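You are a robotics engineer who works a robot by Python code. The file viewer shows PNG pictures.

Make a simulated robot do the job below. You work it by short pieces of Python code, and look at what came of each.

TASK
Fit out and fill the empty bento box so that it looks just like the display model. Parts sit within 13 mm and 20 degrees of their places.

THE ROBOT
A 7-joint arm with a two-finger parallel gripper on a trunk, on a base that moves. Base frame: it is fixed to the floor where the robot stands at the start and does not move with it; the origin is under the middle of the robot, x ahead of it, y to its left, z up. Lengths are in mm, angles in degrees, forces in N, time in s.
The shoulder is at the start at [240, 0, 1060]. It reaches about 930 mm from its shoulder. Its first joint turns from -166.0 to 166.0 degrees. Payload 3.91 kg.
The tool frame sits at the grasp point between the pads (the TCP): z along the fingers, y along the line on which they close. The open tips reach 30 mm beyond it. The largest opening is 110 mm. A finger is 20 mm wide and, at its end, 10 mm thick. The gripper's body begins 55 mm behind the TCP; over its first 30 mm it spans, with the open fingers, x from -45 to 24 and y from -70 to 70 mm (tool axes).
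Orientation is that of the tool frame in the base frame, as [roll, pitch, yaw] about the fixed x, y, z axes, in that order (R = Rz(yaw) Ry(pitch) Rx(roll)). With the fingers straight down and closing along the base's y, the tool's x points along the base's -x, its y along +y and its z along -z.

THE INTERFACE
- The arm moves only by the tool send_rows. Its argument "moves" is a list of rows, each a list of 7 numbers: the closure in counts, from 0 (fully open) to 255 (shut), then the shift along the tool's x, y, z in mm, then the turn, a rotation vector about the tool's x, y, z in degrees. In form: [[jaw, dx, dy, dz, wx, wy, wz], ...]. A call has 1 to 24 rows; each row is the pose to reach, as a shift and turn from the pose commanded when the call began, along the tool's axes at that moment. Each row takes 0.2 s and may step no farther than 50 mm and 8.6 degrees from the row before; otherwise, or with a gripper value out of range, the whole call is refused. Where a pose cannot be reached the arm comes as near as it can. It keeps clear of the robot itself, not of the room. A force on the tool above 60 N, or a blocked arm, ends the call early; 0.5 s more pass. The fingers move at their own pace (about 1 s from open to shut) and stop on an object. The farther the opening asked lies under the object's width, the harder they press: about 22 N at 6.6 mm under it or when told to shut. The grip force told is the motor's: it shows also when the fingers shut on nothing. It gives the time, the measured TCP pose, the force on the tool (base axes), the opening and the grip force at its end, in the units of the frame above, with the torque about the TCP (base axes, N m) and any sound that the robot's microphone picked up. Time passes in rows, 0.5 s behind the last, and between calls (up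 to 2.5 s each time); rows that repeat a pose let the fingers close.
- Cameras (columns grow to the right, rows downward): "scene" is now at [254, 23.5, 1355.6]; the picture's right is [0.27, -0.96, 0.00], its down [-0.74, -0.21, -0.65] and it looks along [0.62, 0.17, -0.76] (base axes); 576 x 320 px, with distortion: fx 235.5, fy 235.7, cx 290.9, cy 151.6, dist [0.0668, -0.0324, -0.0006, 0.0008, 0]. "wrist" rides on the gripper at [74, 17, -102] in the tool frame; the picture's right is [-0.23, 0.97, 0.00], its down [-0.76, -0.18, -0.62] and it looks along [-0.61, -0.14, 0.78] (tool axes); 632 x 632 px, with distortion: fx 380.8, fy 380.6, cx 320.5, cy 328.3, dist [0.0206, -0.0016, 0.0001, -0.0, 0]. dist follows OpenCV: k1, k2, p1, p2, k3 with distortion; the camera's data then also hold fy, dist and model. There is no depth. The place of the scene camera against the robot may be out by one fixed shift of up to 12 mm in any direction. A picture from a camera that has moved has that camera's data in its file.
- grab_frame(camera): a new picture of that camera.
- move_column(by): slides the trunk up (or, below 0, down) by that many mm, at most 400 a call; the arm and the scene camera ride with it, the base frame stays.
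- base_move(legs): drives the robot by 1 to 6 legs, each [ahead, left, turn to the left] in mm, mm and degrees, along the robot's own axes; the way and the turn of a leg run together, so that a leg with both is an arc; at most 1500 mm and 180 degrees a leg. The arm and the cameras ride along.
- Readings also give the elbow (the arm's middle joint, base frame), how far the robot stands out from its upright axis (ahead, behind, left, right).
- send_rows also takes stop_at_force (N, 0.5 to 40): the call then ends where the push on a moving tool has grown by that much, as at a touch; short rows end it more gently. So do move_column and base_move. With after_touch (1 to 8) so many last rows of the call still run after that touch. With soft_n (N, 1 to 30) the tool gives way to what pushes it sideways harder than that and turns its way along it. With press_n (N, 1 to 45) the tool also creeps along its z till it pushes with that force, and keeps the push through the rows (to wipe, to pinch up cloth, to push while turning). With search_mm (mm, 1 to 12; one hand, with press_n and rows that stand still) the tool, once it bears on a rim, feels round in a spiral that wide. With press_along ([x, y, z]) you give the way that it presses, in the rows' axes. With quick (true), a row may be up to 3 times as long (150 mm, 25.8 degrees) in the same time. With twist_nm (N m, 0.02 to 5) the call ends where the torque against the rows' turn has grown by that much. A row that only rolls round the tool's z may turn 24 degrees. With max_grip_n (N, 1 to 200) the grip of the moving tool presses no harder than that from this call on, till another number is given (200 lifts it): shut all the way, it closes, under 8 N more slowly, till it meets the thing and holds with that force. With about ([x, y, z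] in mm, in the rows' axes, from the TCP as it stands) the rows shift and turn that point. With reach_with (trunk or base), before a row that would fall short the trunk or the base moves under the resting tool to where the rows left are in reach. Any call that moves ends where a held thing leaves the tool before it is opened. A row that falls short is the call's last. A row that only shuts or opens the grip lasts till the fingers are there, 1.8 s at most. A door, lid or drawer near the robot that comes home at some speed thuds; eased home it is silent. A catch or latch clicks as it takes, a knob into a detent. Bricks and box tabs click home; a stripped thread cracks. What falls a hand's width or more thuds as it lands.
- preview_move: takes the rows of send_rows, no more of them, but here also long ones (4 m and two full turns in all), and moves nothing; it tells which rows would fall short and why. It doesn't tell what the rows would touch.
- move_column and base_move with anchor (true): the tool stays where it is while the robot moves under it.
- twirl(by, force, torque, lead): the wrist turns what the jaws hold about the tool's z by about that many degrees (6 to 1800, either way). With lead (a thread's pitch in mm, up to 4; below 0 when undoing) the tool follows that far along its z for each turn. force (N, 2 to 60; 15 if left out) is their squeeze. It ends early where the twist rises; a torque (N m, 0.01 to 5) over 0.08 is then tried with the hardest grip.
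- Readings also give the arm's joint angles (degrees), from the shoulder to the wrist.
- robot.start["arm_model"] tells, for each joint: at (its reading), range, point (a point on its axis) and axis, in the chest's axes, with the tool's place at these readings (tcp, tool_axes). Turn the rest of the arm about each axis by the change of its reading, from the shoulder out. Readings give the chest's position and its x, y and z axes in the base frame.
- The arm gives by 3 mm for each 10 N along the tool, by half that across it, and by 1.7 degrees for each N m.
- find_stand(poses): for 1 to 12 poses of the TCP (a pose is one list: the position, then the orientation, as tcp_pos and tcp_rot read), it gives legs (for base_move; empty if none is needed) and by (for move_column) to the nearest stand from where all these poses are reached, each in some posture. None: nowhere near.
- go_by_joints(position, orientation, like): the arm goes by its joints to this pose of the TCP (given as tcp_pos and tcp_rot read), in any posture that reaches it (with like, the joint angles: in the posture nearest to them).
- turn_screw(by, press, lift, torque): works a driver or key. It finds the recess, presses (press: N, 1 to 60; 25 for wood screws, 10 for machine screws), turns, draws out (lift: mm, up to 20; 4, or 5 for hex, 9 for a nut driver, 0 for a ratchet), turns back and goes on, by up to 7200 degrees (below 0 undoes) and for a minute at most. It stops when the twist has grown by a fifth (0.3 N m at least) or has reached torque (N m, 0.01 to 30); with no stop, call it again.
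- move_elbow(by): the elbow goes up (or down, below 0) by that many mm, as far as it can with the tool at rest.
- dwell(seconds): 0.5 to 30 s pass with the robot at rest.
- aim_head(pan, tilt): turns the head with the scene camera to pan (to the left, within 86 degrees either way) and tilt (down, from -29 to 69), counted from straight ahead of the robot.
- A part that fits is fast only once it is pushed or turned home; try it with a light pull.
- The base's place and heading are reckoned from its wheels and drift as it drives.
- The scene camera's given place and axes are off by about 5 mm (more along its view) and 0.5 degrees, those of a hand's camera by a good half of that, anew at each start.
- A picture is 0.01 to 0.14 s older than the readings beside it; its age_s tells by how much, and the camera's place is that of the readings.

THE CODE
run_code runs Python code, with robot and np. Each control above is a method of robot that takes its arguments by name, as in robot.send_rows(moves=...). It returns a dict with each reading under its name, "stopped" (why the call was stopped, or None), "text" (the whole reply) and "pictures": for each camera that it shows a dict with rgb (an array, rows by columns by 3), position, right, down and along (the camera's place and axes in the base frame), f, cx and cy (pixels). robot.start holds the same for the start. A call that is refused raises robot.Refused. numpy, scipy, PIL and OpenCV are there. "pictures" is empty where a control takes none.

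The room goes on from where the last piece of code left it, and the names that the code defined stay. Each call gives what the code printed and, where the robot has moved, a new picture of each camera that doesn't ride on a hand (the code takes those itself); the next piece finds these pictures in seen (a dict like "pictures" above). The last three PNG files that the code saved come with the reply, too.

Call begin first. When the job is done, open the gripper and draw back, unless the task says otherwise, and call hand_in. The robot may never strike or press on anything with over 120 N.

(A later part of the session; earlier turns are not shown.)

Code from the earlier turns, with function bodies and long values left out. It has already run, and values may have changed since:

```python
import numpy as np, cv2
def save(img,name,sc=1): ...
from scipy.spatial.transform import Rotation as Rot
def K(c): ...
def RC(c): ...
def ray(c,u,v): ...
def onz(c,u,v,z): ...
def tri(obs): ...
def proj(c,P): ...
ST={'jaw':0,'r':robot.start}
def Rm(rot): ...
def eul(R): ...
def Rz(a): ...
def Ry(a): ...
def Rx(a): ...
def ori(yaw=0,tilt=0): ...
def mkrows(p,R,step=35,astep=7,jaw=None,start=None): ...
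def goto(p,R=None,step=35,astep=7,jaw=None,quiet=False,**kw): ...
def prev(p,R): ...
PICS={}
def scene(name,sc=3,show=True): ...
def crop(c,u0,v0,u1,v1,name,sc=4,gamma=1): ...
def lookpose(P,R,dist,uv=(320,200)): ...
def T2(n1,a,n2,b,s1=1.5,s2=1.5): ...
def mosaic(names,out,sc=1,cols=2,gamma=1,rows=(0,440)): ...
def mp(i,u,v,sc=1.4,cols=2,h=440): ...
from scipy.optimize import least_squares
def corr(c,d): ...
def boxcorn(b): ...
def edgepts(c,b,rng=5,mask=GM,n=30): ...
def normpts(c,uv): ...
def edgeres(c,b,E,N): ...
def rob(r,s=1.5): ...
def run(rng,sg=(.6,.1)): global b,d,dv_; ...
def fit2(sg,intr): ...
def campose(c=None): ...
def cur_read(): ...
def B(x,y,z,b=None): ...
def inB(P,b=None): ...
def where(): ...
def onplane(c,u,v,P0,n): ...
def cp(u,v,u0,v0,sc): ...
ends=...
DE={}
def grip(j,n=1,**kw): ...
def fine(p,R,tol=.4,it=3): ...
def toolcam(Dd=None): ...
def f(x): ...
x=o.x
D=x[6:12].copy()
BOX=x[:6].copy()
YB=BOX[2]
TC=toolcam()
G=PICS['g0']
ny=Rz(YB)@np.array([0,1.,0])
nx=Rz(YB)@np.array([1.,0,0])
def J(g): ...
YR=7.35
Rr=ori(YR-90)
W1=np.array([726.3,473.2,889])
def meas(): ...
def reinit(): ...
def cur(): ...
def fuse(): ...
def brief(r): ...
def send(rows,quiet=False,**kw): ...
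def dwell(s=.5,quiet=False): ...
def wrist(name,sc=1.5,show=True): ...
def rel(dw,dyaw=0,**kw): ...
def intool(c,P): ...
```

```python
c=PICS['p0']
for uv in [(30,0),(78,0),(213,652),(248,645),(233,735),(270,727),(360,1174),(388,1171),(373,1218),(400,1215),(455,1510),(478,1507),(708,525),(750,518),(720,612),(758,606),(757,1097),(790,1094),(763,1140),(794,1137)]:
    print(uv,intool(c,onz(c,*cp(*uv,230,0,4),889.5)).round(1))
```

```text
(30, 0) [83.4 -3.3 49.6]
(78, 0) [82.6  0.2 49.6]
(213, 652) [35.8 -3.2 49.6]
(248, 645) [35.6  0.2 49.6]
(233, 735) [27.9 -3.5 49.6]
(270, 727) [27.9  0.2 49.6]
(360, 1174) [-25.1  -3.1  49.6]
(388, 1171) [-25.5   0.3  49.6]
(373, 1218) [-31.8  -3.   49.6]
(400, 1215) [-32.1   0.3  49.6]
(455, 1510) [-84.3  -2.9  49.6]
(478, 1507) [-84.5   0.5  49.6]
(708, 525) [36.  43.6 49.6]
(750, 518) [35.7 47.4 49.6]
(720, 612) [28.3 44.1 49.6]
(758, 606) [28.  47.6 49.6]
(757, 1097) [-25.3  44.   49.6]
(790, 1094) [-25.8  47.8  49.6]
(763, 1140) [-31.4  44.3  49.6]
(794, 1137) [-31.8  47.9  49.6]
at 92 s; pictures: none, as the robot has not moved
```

```python
p,R=cur(); tgt=p+R@np.array([1.0,-1.4,0]); tgt[2]=899
goto(tgt,R,step=12); wrist('p1',show=False)
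grip(J(10)); r=grip(255,2,max_grip_n=200); dwell(); wrist('p2',show=False)
mosaic(['p1','p2'],'m',1.4)
```

```text
t 93.2 pos [723.1, 473.4, 898.7] F [-0.7, -0.6, -0.4] T [0.02, -0.02, 0.01] gap 36.0 grip 0.1 e [-1.7 -0.1  0. ] [-0.05  0.27  0.1 ]
t 93.9 pos [723.1, 473.5, 898.7] F [-0.4, 0.2, -0.1] T [0.0, -0.01, 0.02] gap 10.0 grip 0.1 e [-1.7 -0.1  0. ] [-0.05  0.27  0.1 ]
    ['mean force: [0.05, -0.04, 0.11]']
t 94.9 pos [723.2, 473.5, 898.7] F [1.1, -0.3, -0.4] T [-0.01, 0.0, 0.02] gap 3.1 grip 22.3 e [-1.7 -0.1  0. ] [-0.05  0.27  0.1 ]
    ['mean force: [0.23, 0.15, 0.04]']
t 95.4 pos [723.2, 473.5, 898.7] F [1.0, 0.2, 0.1] T [0.0, -0.05, 0.02] gap 3.1 grip 21.9 e [-1.7 -0.1  0. ] [-0.05  0.27  0.1 ]
    ['mean force: [0.76, 0.02, -0.38]']
at 95 s; pictures: scene, m.png
```

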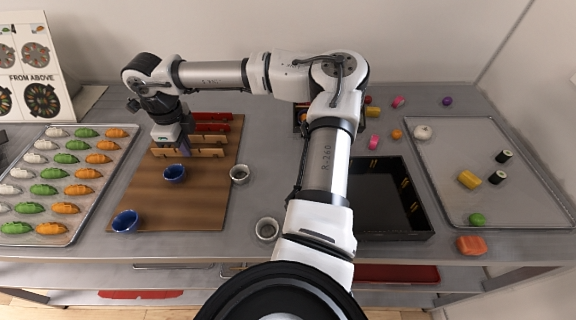

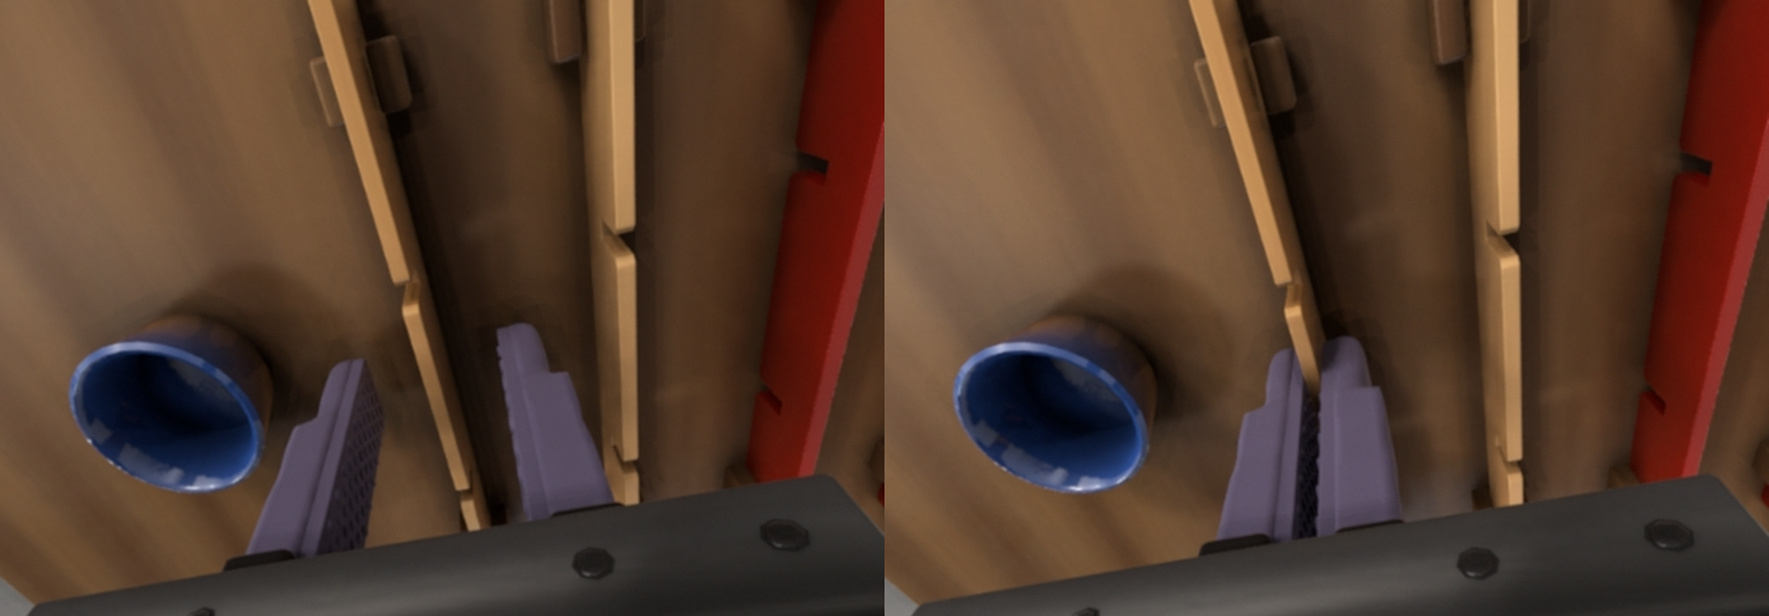

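```python
rel([0,0,15],step=3,stop_at_force=12); rel([0,0,60],step=15); c=wrist('p3',show=False)
crop('p1',240,160,480,400,'c1',5)
crop('p3',200,0,400,300,'c2',5)
```

```text
t 96.9 pos [725.8, 473.4, 913.5] F [0.3, 0.0, -0.2] T [0.01, 0.03, 0.01] gap 3.1 grip 22.1 e [ 0.4 -0.6  0. ] [-0.1   0.23  0.07]
t 98.1 pos [725.4, 473.3, 975.1] F [0.2, 0.3, 0.2] T [0.0, 0.02, -0.02] gap 3.1 grip 22.0 e [ 0.9 -0.4  1.2] [-0.05  0.22  0.12]
at 98 s; pictures: scene, c1.png, c2.png
```

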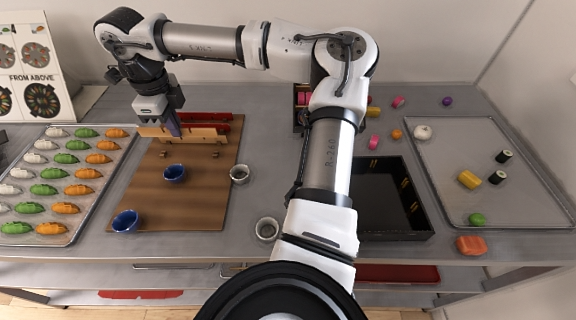

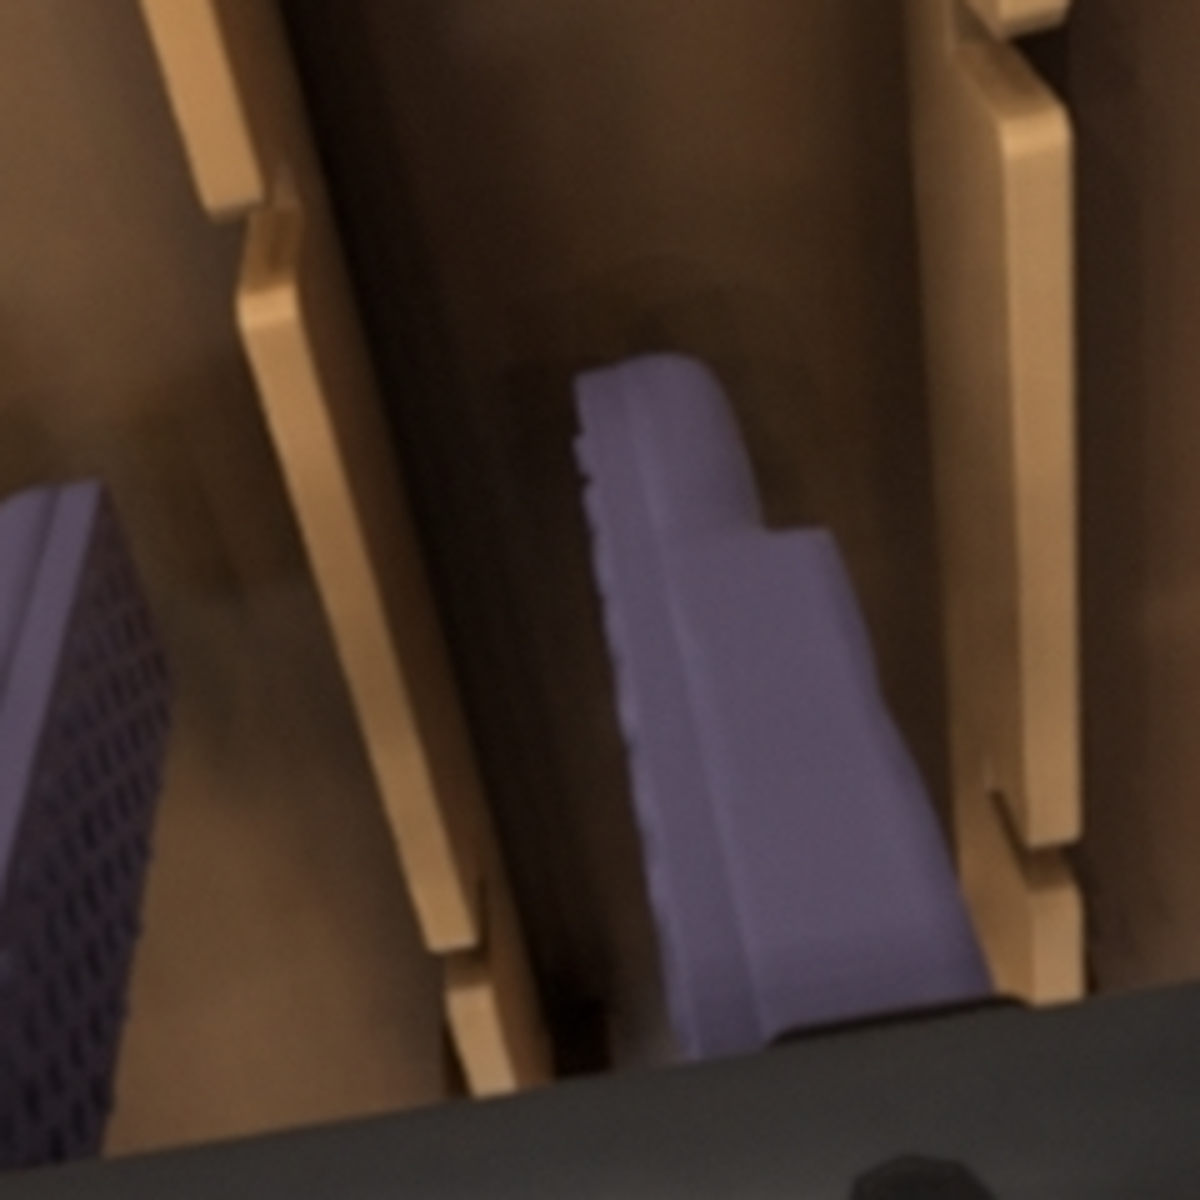

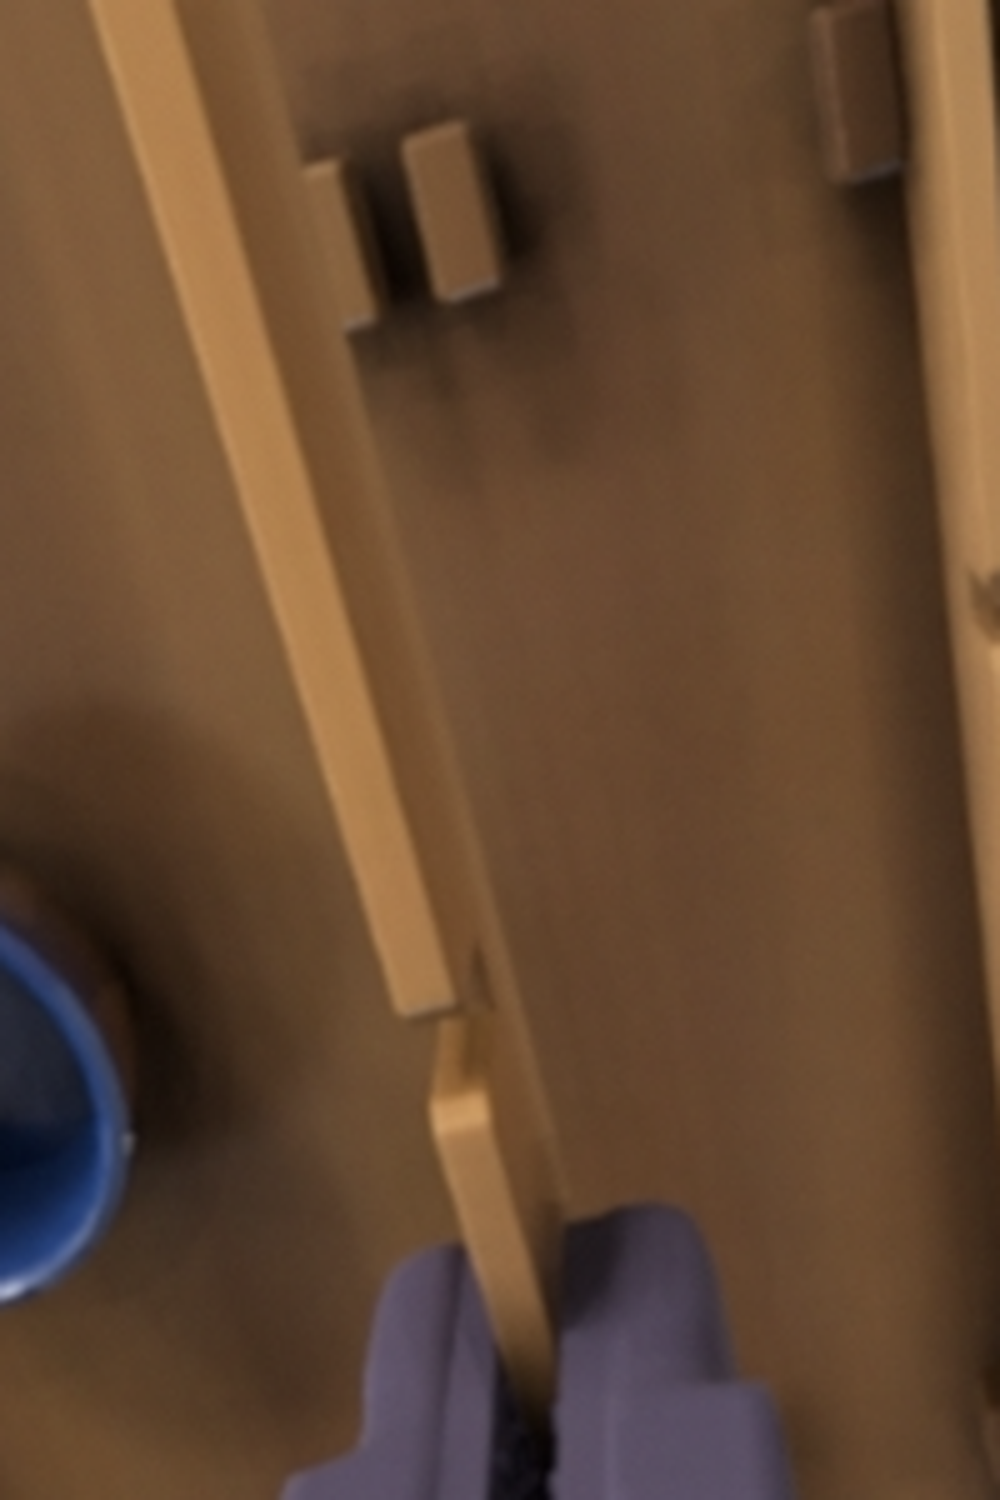

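```python
c0,c1,c3=PICS['p0'],PICS['p1'],PICS['p3']
pairs=[((213,648),(207,210)),((248,641),(260,198)),((233,735),(243,328)),((270,727),(298,315)),((360,1174),(428,950)),((388,1171),(475,945)),((373,1218),(448,1012)),((400,1215),(497,1005)),((720,612),(1003,153)),((758,606),(1070,145)),((757,1097),(1028,845)),((790,1094),(1078,838))]
for a,b_ in pairs:
    P,e=tri([(c0,*cp(*a,230,0,4)),(c1,*cp(*b_,240,160,5))]); print(P,e,intool(c1,P).round(1),'| z=888.5:',intool(c1,onz(c1,*cp(*b_,240,160,5),888.5)).round(1))
for uv in [(90,0),(175,0),(395,1010),(453,1000),(435,1133),(490,1122)]:
    print(uv,onplane(TC,*cp(*uv,200,0,5),[0,0,10.5],np.array([0,0,1.])).round(2))
for uv in [(258,0),(420,600),(568,1195)]:
    print(uv,onplane(TC,*cp(*uv,200,0,5),[0,0,43],np.array([0,0,1.])).round(2))
```

```text
[718.6 508.1 887.9] [0.2, 0.2] [34.6 -1.5 11.1] | z=888.5: [34.8 -1.3 10.5]
[721.9 508.3 887.2] [0.1, 0.1] [34.4  1.8 11.8] | z=888.5: [34.8  2.1 10.5]
[718.8 498.2 882.5] [0.3, 0.3] [24.8 -2.6 16.5] | z=888.5: [27.1 -1.2 10.5]
[722.6 498.4 881.9] [0.3, 0.3] [24.5  1.2 17.1] | z=888.5: [27.1  2.4 10.5]
[726.6 447.4 888.8] [0.1, 0.1] [-26.6  -1.4  10.2] | z=888.5: [-26.9  -1.4  10.5]
[730.1 447.5 888.7] [0.3, 0.3] [-27.    2.1  10.3] | z=888.5: [-27.2   2.4  10.5]
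[727.6 441.9 890.4] [0.2, 0.2] [-32.2  -1.1   8.6] | z=888.5: [-34.   -1.2  10.5]
[731.3 441.6 889.8] [0.5, 0.5] [-33.    2.5   9.2] | z=888.5: [-34.1   2.8  10.5]
[767.  506.1 886.4] [0.0, 0.0] [26.4 46.2 12.6] | z=888.5: [27.3 45.7 10.5]
[770.1 507.  888.8] [0.1, 0.1] [26.9 49.4 10.1] | z=888.5: [26.8 49.6 10.4]
[773.5 452.9 888.3] [0.1, 0.1] [-27.2  45.8  10.7] | z=888.5: [-26.9  45.9  10.5]
[777.7 452.2 887.1] [0.1, 0.1] [-28.4  49.9  11.9] | z=888.5: [-27.1  49.6  10.5]
(90, 0) [81.78 -1.85 10.5 ]
(175, 0) [80.94  1.87 10.5 ]
(395, 1010) [34.98 -1.96 10.5 ]
(453, 1000) [34.77  1.62 10.5 ]
(435, 1133) [26.91 -1.8  10.5 ]
(490, 1122) [26.82  1.76 10.5 ]
(258, 0) [82.04  1.61 43.  ]
(420, 600) [50.65  1.97 43.  ]
(568, 1195) [ 5.97  1.43 43.  ]
at 98 s; pictures: none, as the robot has not moved
```

```python
def mask(gap,boxes=()):
    m=np.zeros((632,632),np.uint8)
    cv2.fillPoly(m,[(np.array([(0,690),(40,640),(890,505),(948,560),(948,948),(0,948)])/1.5).astype(np.int32)],1)
    bs=list(boxes)
    for s_ in (-1,1):
        bs.append(((-11,11),(s_*gap/2,s_*(gap/2+11)),(0,31))); bs.append(((-11,11),(s_*gap/2,s_*(gap/2+16)),(-50,8)))
    for bx in bs:
        P=np.array([[x,y,z] for x in bx[0] for y in bx[1] for z in bx[2]],float)
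        cv2.fillConvexPoly(m,cv2.convexHull(proj(TC,P).astype(np.int32)),1)
    return cv2.dilate(m,np.ones((13,13),np.uint8))
DIVB=[((-92,92),(-2,2),(9,45))]
def boxfit(c,m,b0=None,zfree=True,show=None):
    b=np.array(BOX if b0 is None else b0,float).copy()
    for rng in (10,5,3):
        E=edgepts(c,b,rng,m,n=50); N=normpts(c,E[:,1:])
        def f(x):
            bb=b.copy(); bb[:3]=x[:3]; bb[5]=x[3]; f.r=edgeres(c,bb,E,N)
            return np.r_[rob(f.r/.3)*.5,(x[3]-BOX[5])/(1.5 if zfree else .01),(x[:2]-b[:2])/20]
        o=least_squares(f,np.r_[b[:3],b[5]]); b[:3]=o.x[:3]; b[5]=o.x[3]; f(o.x)
    print('box',b[[0,1,2,5]].round(2),'rms',np.sqrt(np.median(f.r**2)).round(2),'n',np.bincount(E[:,0].astype(int),minlength=4),'TCP in box',inB(c['tcp'][0],b).round(2))
    return b
Rw=ori(YB-90)
rel([0,0,70],quiet=True)
goto(B(31,0,1045),Rw); c=wrist('i0',show=False); b0=boxfit(c,mask(3,DIVB))
goto(B(31,0,1000),Rw); c=wrist('i1',show=False); b1=boxfit(c,mask(3,DIVB))
goto(B(31,0,955),Rw); c=wrist('i2',show=False); b2=boxfit(c,mask(3,DIVB))
mosaic(['i0','i1','i2'],'m',1.4,gamma=.7)
```

```text
t 102.1 pos [689.8, 2.4, 1044.9] F [0.1, -0.2, -0.6] T [0.0, -0.01, -0.04] gap 3.1 grip 22.1 e [-0.9 -1.6  0.5] [ 0.2   0.13 -0.32]
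box [661.8   -0.73   9.66 891.49] rms 0.1 n [19 44 13 50] TCP in box [  29.42   -0.03 1045.04]
t 102.9 pos [691.6, 4.7, 999.5] F [0.5, 0.4, 0.6] T [0.01, 0.01, -0.03] gap 3.1 grip 22.4 e [-0.2  0.2 -0.1] [ 0.18  0.07 -0.38]
box [661.63  -1.79   9.71 891.67] rms 0.13 n [19 44  9 45] TCP in box [ 29.85   1.1  999.99]
t 103.8 pos [690.4, 4.2, 953.7] F [0.3, 0.3, 0.0] T [0.01, 0.02, -0.02] gap 3.1 grip 22.0 e [-0.8  0.1 -0.5] [ 0.18  0.07 -0.41]
box [661.2   -0.67   9.7  892.46] rms 0.17 n [ 0 43  0 36] TCP in box [ 30.03  -0.08 954.96]
at 104 s; pictures: scene, m.png
```

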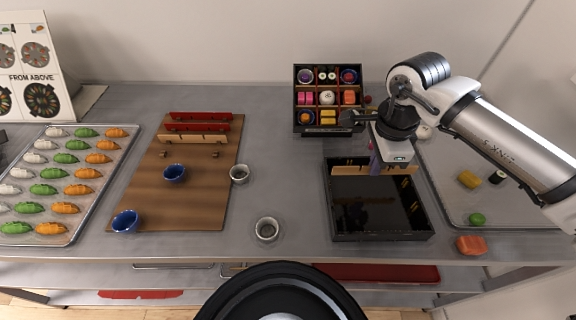

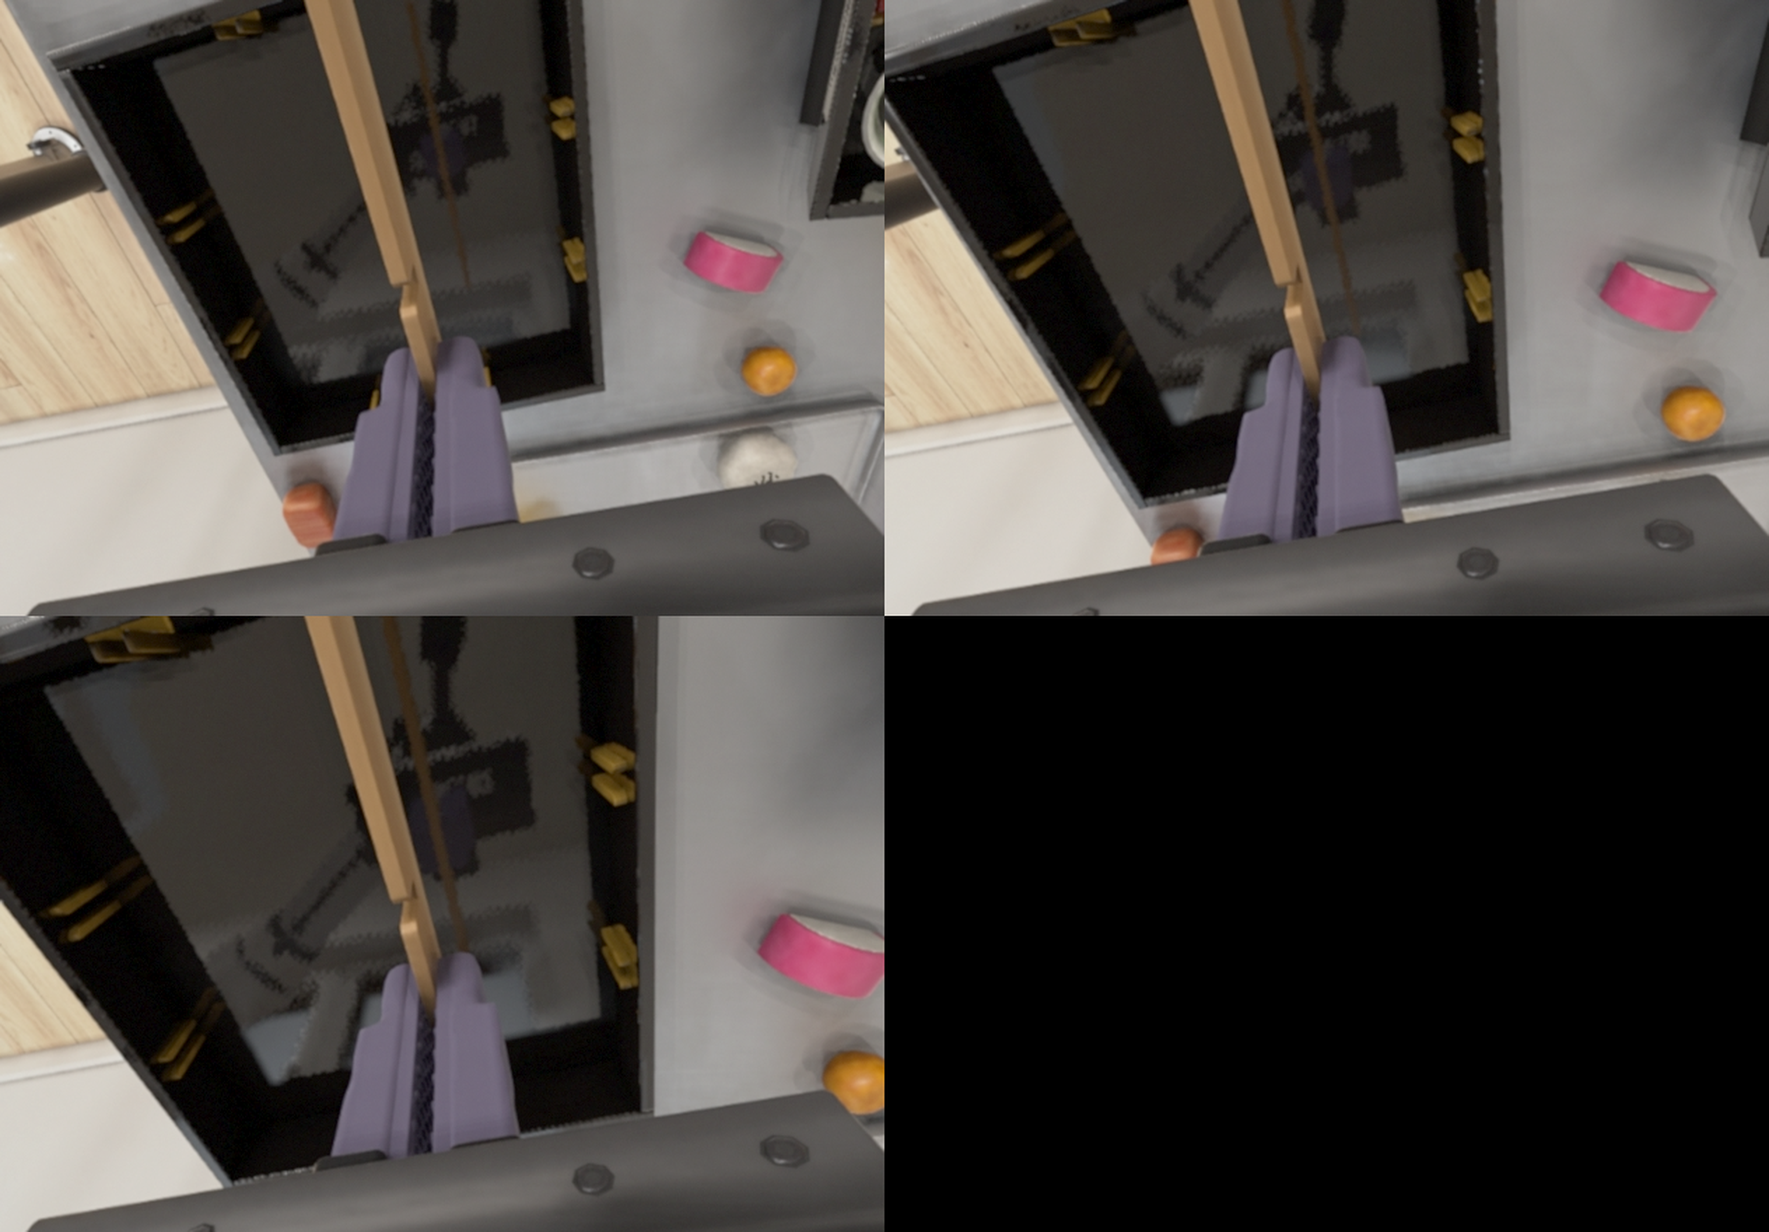

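```python
def overlay(c,segs,u0,v0,u1,v1,sc,gamma=.6):
    im=c['rgb'][v0:v1,u0:u1]; im=(255*(im/255.)**gamma).astype(np.uint8)
    im=cv2.resize(im,None,fx=sc,fy=sc,interpolation=cv2.INTER_CUBIC)
    for S,col in segs:
        q=(proj(c,S)-[u0,v0]+.5)*sc-.5
        if np.abs(q).max()<2e4: cv2.polylines(im,[(q*16).astype(np.int32)],False,col,1,cv2.LINE_AA,4)
    return im
def ribsegs(b,r=88.5,sp=31,z0=856,z1=887):
    segs=[]
    for k in range(4):
        for s_ in (-1,1):
            for t in (-1,1):
                pts=[(r,s_*sp+t*2.2,z0),(r,s_*sp+t*2.2,z1-3),(r,s_*sp+t*4.2,z1),(r,s_*sp+t*5.7,z1),(r,s_*sp+t*5.7,z0),(r,s_*sp+t*2.2,z0)]
                segs.append(([B(*(Rz(90*k)@np.array(p)),b=b) for p in pts],(0,255,255)))
    for h in (99.4,94.4):
        for k in range(4): segs.append(([B(*(Rz(90*k)@np.array((h,t,b[5]))),b=b) for t in np.linspace(-h,h,12)],(255,0,0)))
    return segs
c=PICS['i1']; sg=ribsegs(b1)
a=overlay(c,sg,380,60,460,250,6); bb=overlay(c,sg,60,130,200,320,6)
save(np.hstack([bb,a]),'o1.png')
c=PICS['i2']; bq=b2.copy(); bq[:2]=b2[:2]; sg=ribsegs(bq)
a=overlay(c,sg,400,70,480,280,6); bb=overlay(c,sg,20,140,170,350,6)
save(np.hstack([bb,a]),'o2.png')
```

```text
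at 104 s; pictures: o1.png, o2.png
```

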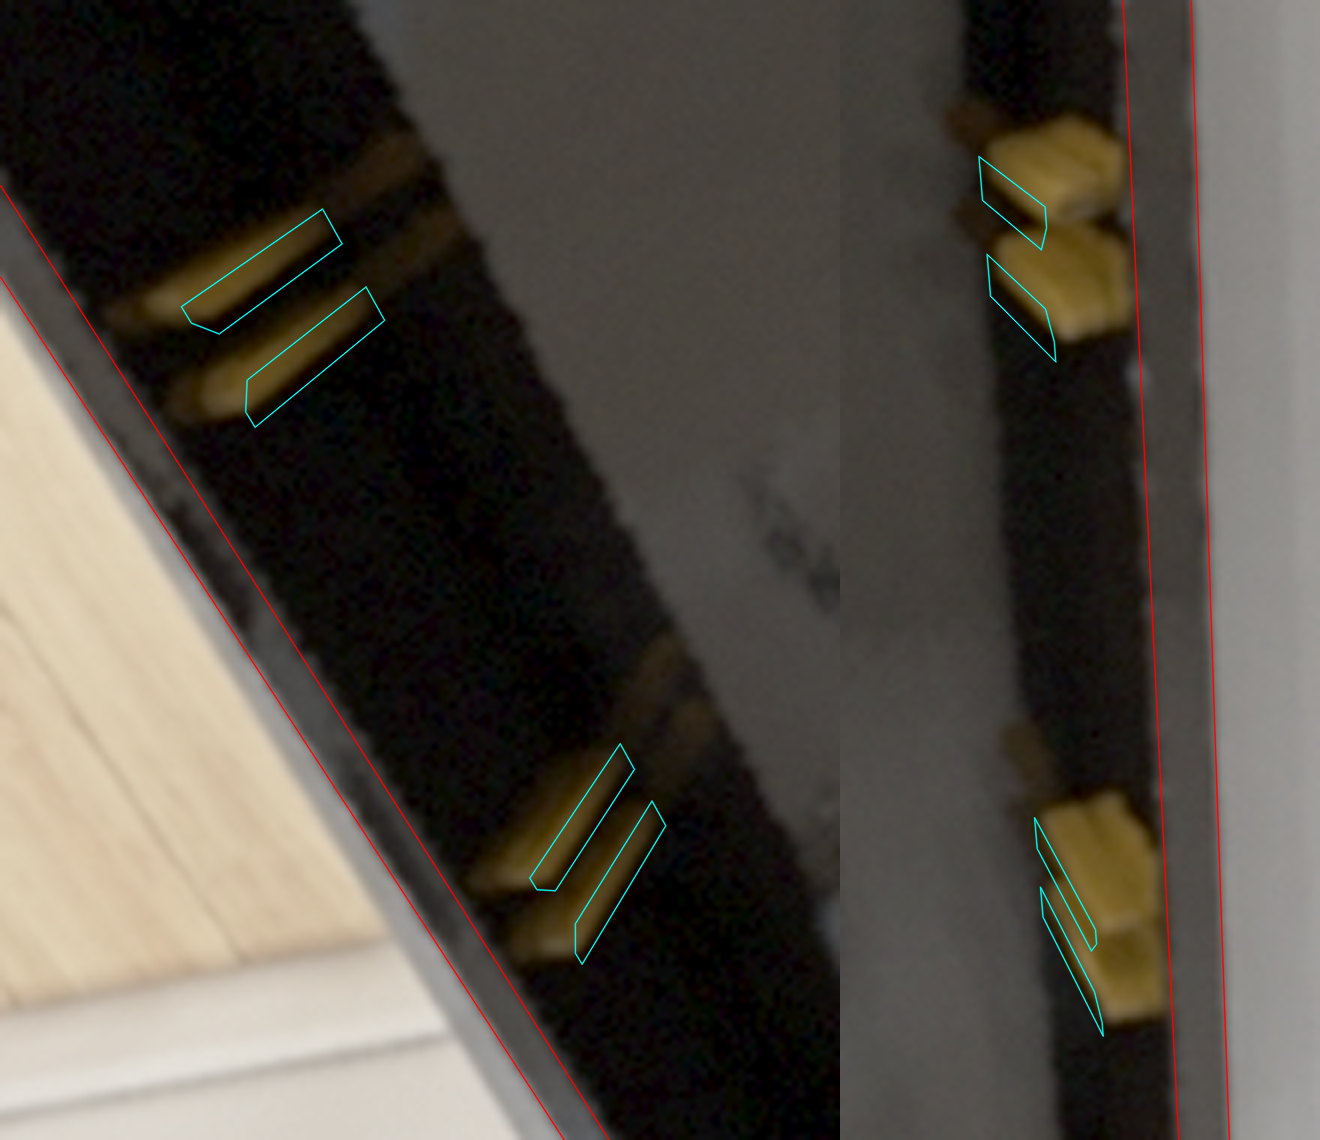

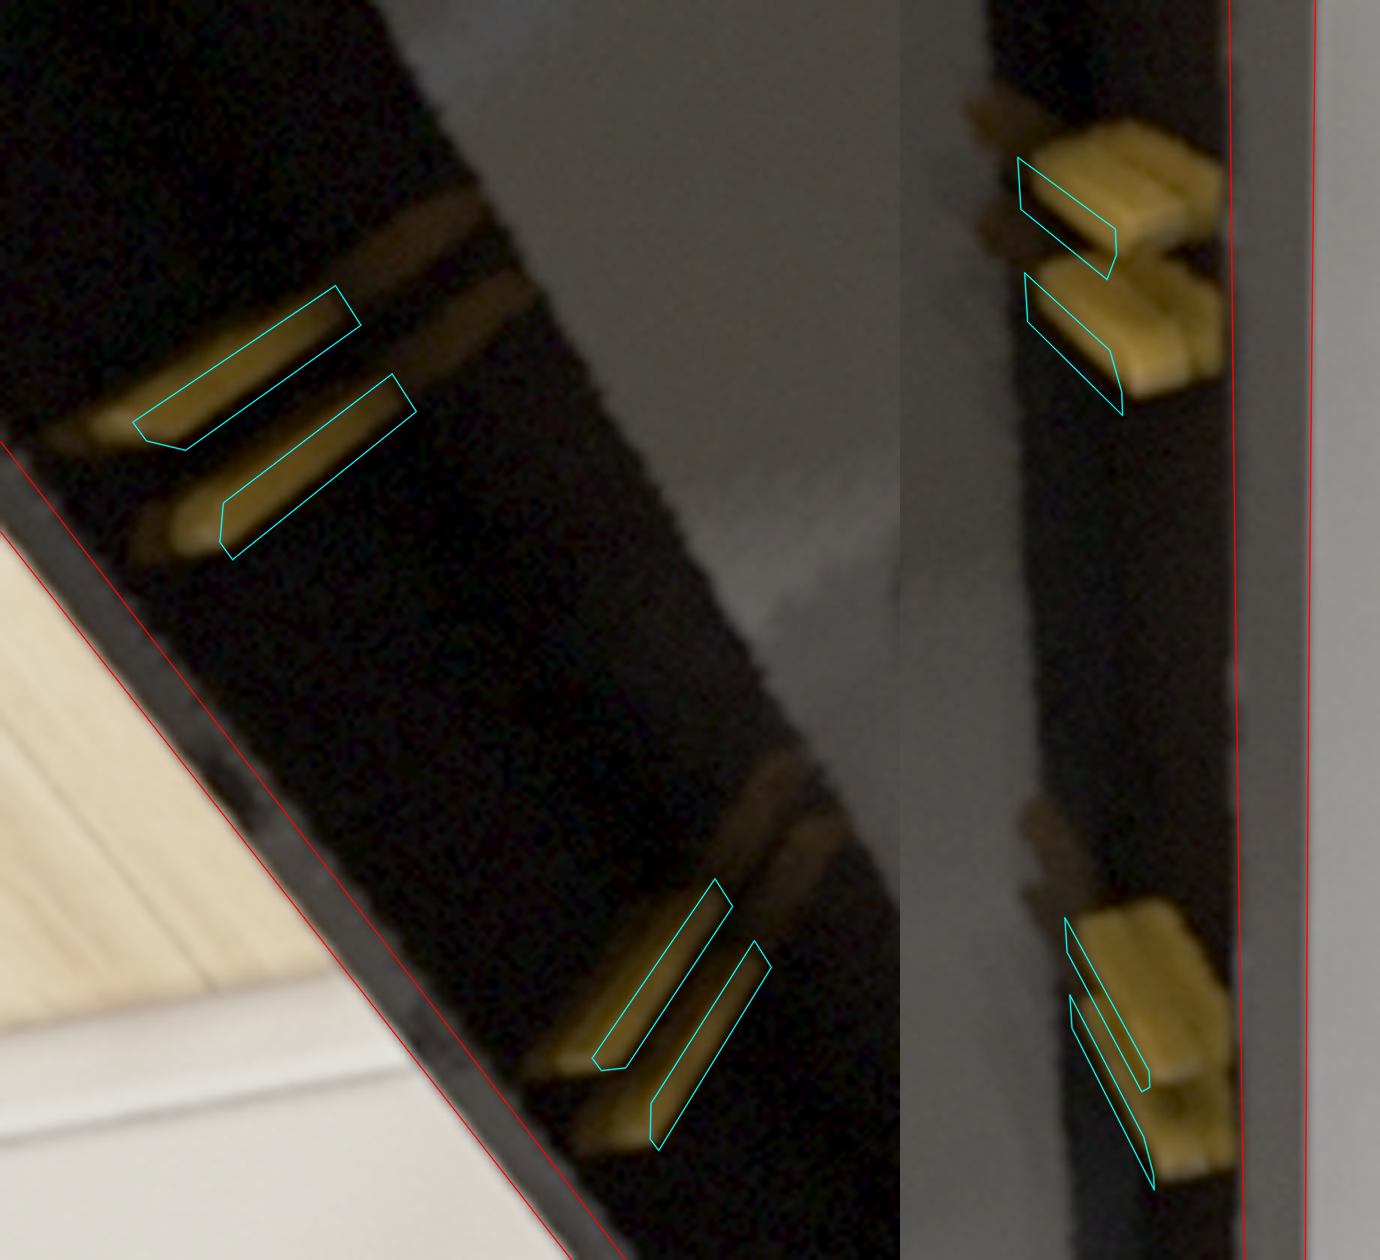

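```python
def shiftb(b,dx,dy):
    b=b.copy(); b[:2]+=(Rz(b[2])@np.array([dx,dy,0]))[:2]; return b
c=PICS['i1']; sg=ribsegs(shiftb(b1,0,1.1),r=90,z0=856.5,z1=888)
a=overlay(c,sg,380,60,460,250,6); bb=overlay(c,sg,60,130,200,320,6)
save(np.hstack([bb,a]),'o1.png')
c=PICS['i2']; sg=ribsegs(shiftb(b2,0,.8),r=90,z0=857,z1=888.5)
a=overlay(c,sg,400,70,480,280,6); bb=overlay(c,sg,20,140,170,350,6)
save(np.hstack([bb,a]),'o2.png')
c=PICS['i0']; save(overlay(c,ribsegs(b0,r=90,z0=856.5,z1=888),20,0,460,350,3.5),'o3.png')
```

```text
at 104 s; pictures: o1.png, o2.png, o3.png
```

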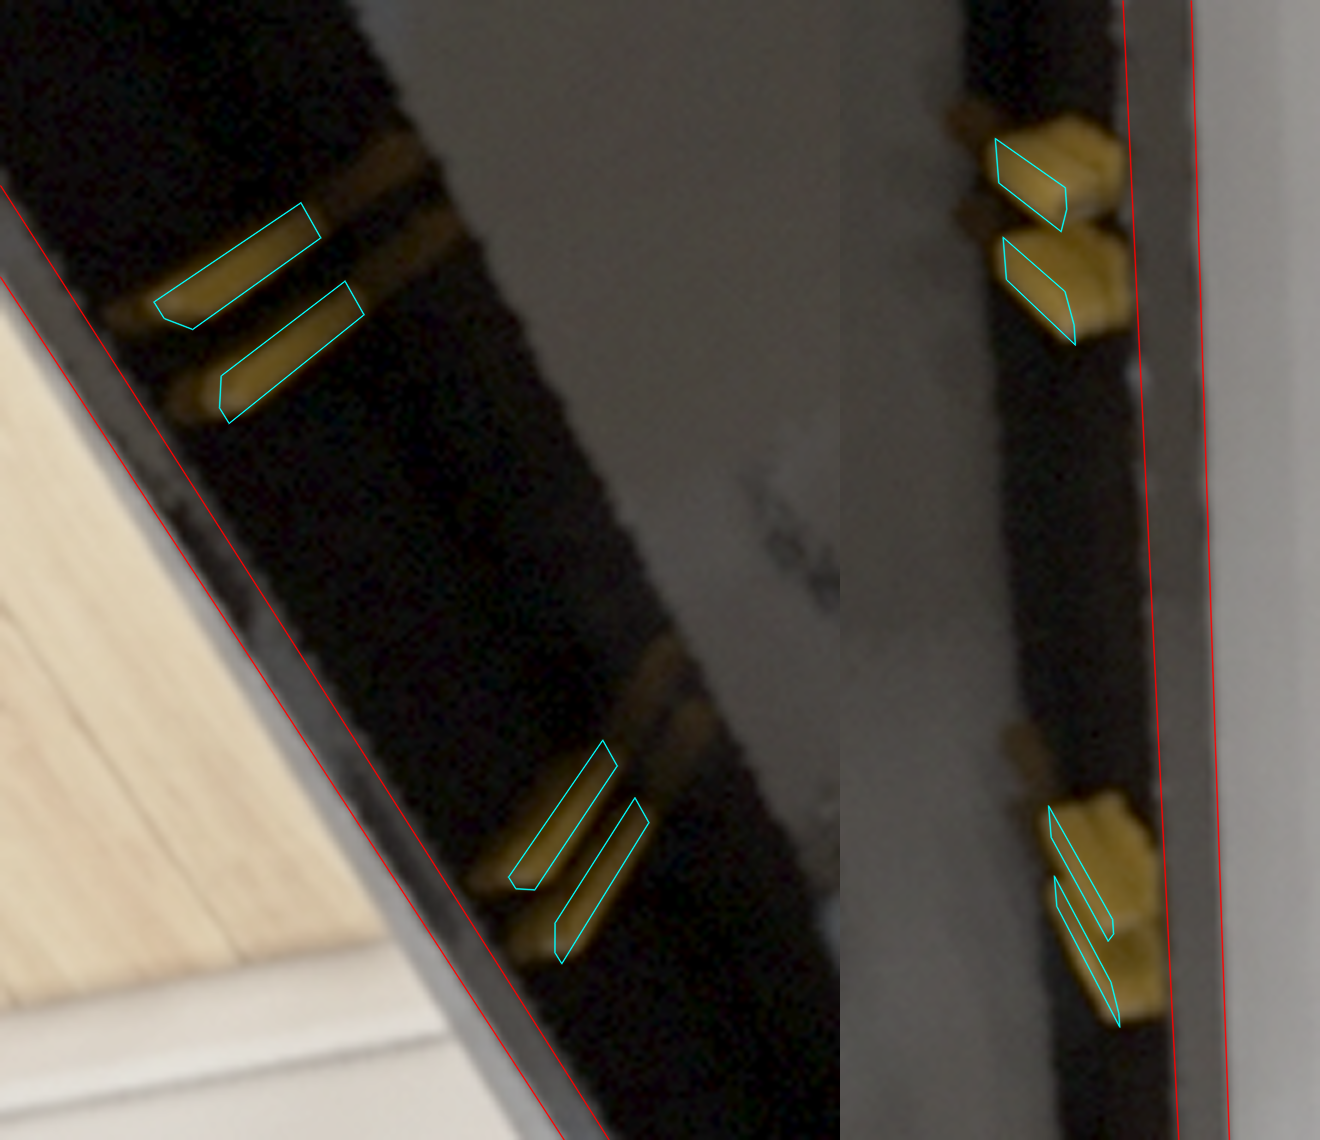

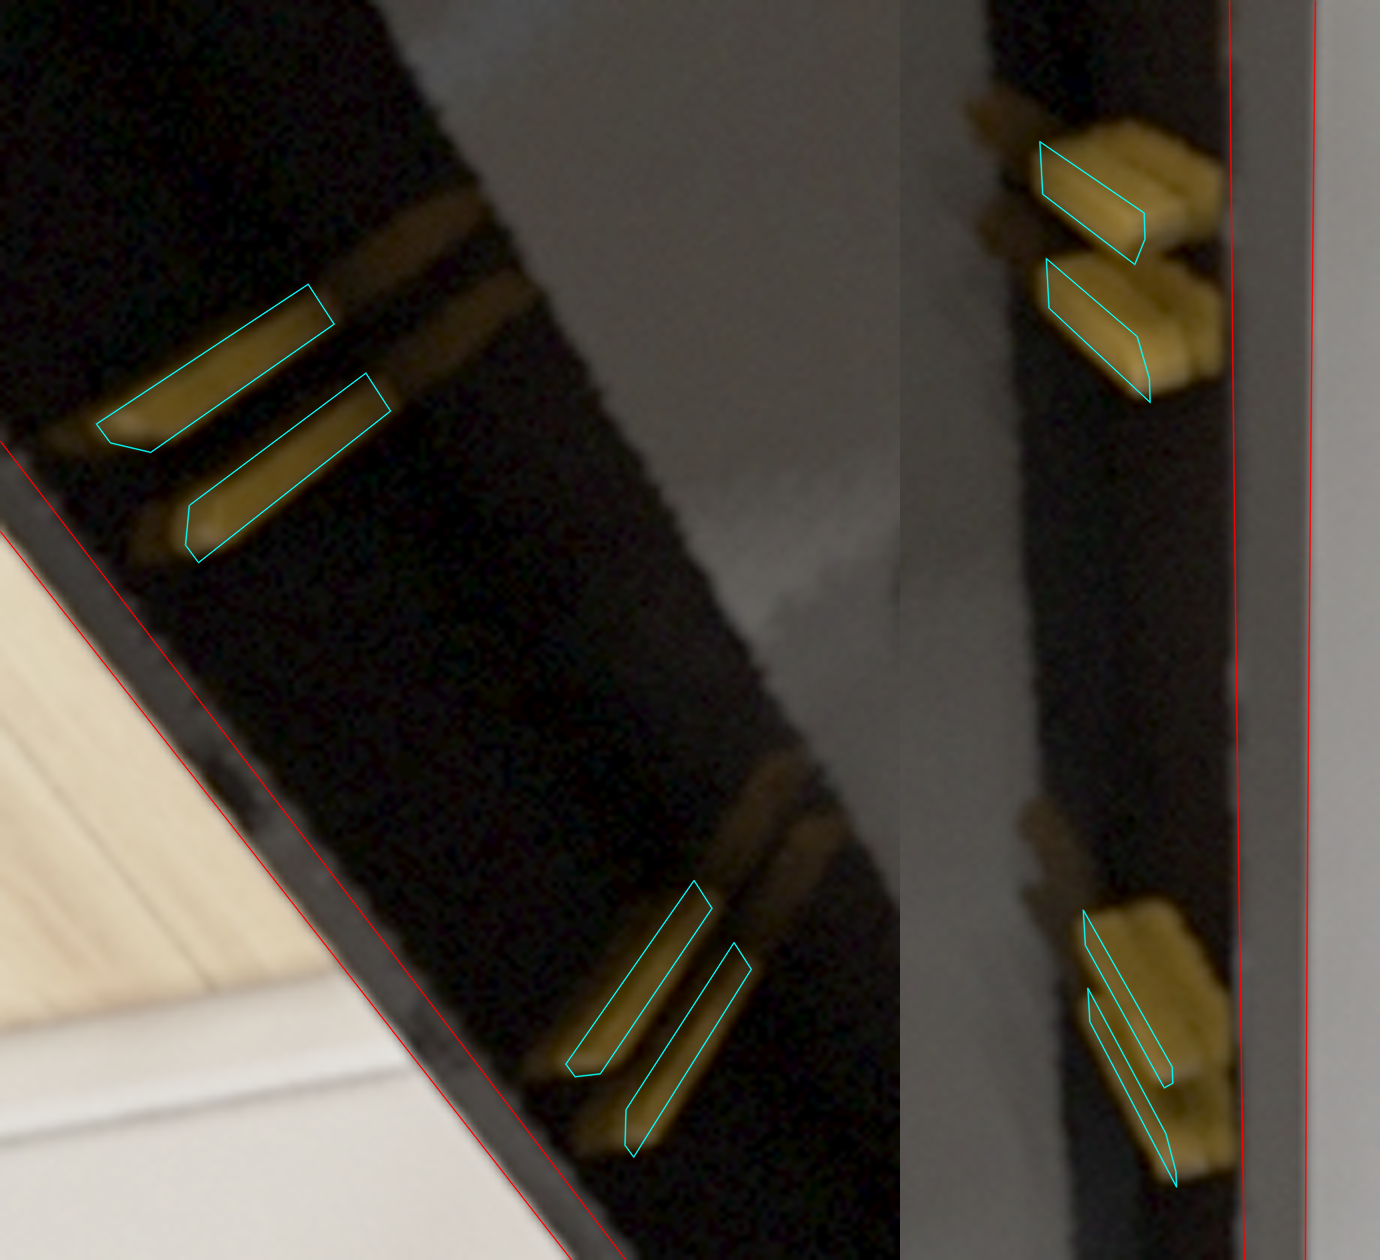

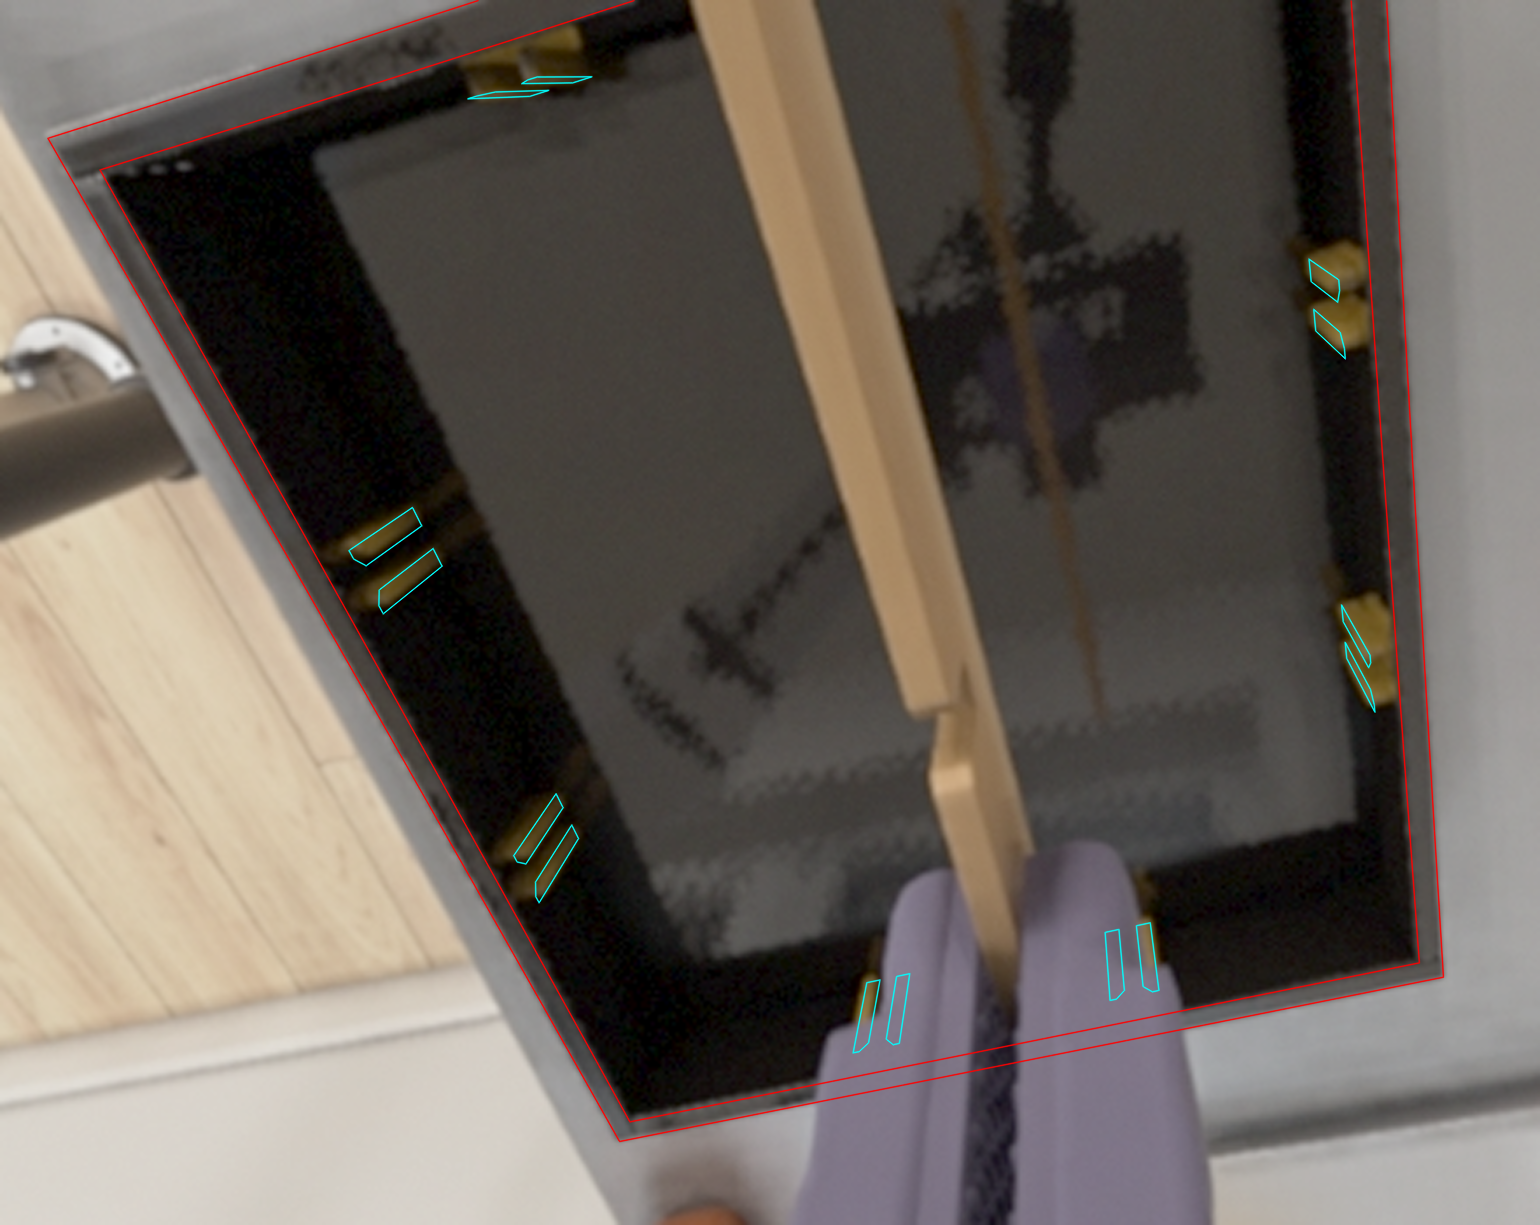

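```python
BOXw=shiftb(b2,0,.6); BOXw[5]=891.8
Rw=ori(BOXw[2]-90)
goto(B(31,0,940,BOXw),Rw); c=wrist('i3',show=False); b3=boxfit(c,mask(3,DIVB),BOXw)
r=goto(B(31,0,922,BOXw),Rw,step=2,stop_at_force=4); dwell(); where(); c=wrist('i4'); b4=boxfit(c,mask(3,DIVB),BOXw)
```

```text
t 104.5 pos [691.6, 3.8, 939.0] F [0.4, 0.1, 0.0] T [-0.02, -0.03, 0.01] gap 3.1 grip 22.0 e [ 0.1 -1.4 -1.1] [ 0.13  0.02 -0.13]
box [660.6   -0.21   9.45 891.94] rms 0.12 n [ 0 39  0 28] TCP in box [ 31.51   0.07 939.91]
t 107.1 pos [691.9, 5.4, 922.2] F [1.0, 0.0, 0.1] T [-0.03, -0.03, -0.03] gap 3.1 grip 22.3 e [ 0.1 -1.4 -1.1] [ 0.13  0.02 -0.13]
    ["stopped in row 9: the force on the tool changed by as much as was asked; the commanded pose now lies on the row's line, as far along as the tool got"]
t 107.7 pos [691.9, 5.4, 922.2] F [-0.4, 0.6, -0.1] T [0.03, -0.03, -0.04] gap 3.1 grip 22.0 e [ 0.1 -1.4 -1.1] [ 0.13  0.02 -0.13]
    ['mean force: [0.95, 0.27, -0.33]']
TCP [691.66   5.14 922.29] inB [ 31.9    0.7  922.29] rot rel [  0.     0.01 -80.31]
box [661.08  -0.11   9.52 891.66] rms 0.09 n [ 0 35  0 19] TCP in box [ 31.03   0.13 922.29]
at 108 s; pictures: scene, i4.png
```

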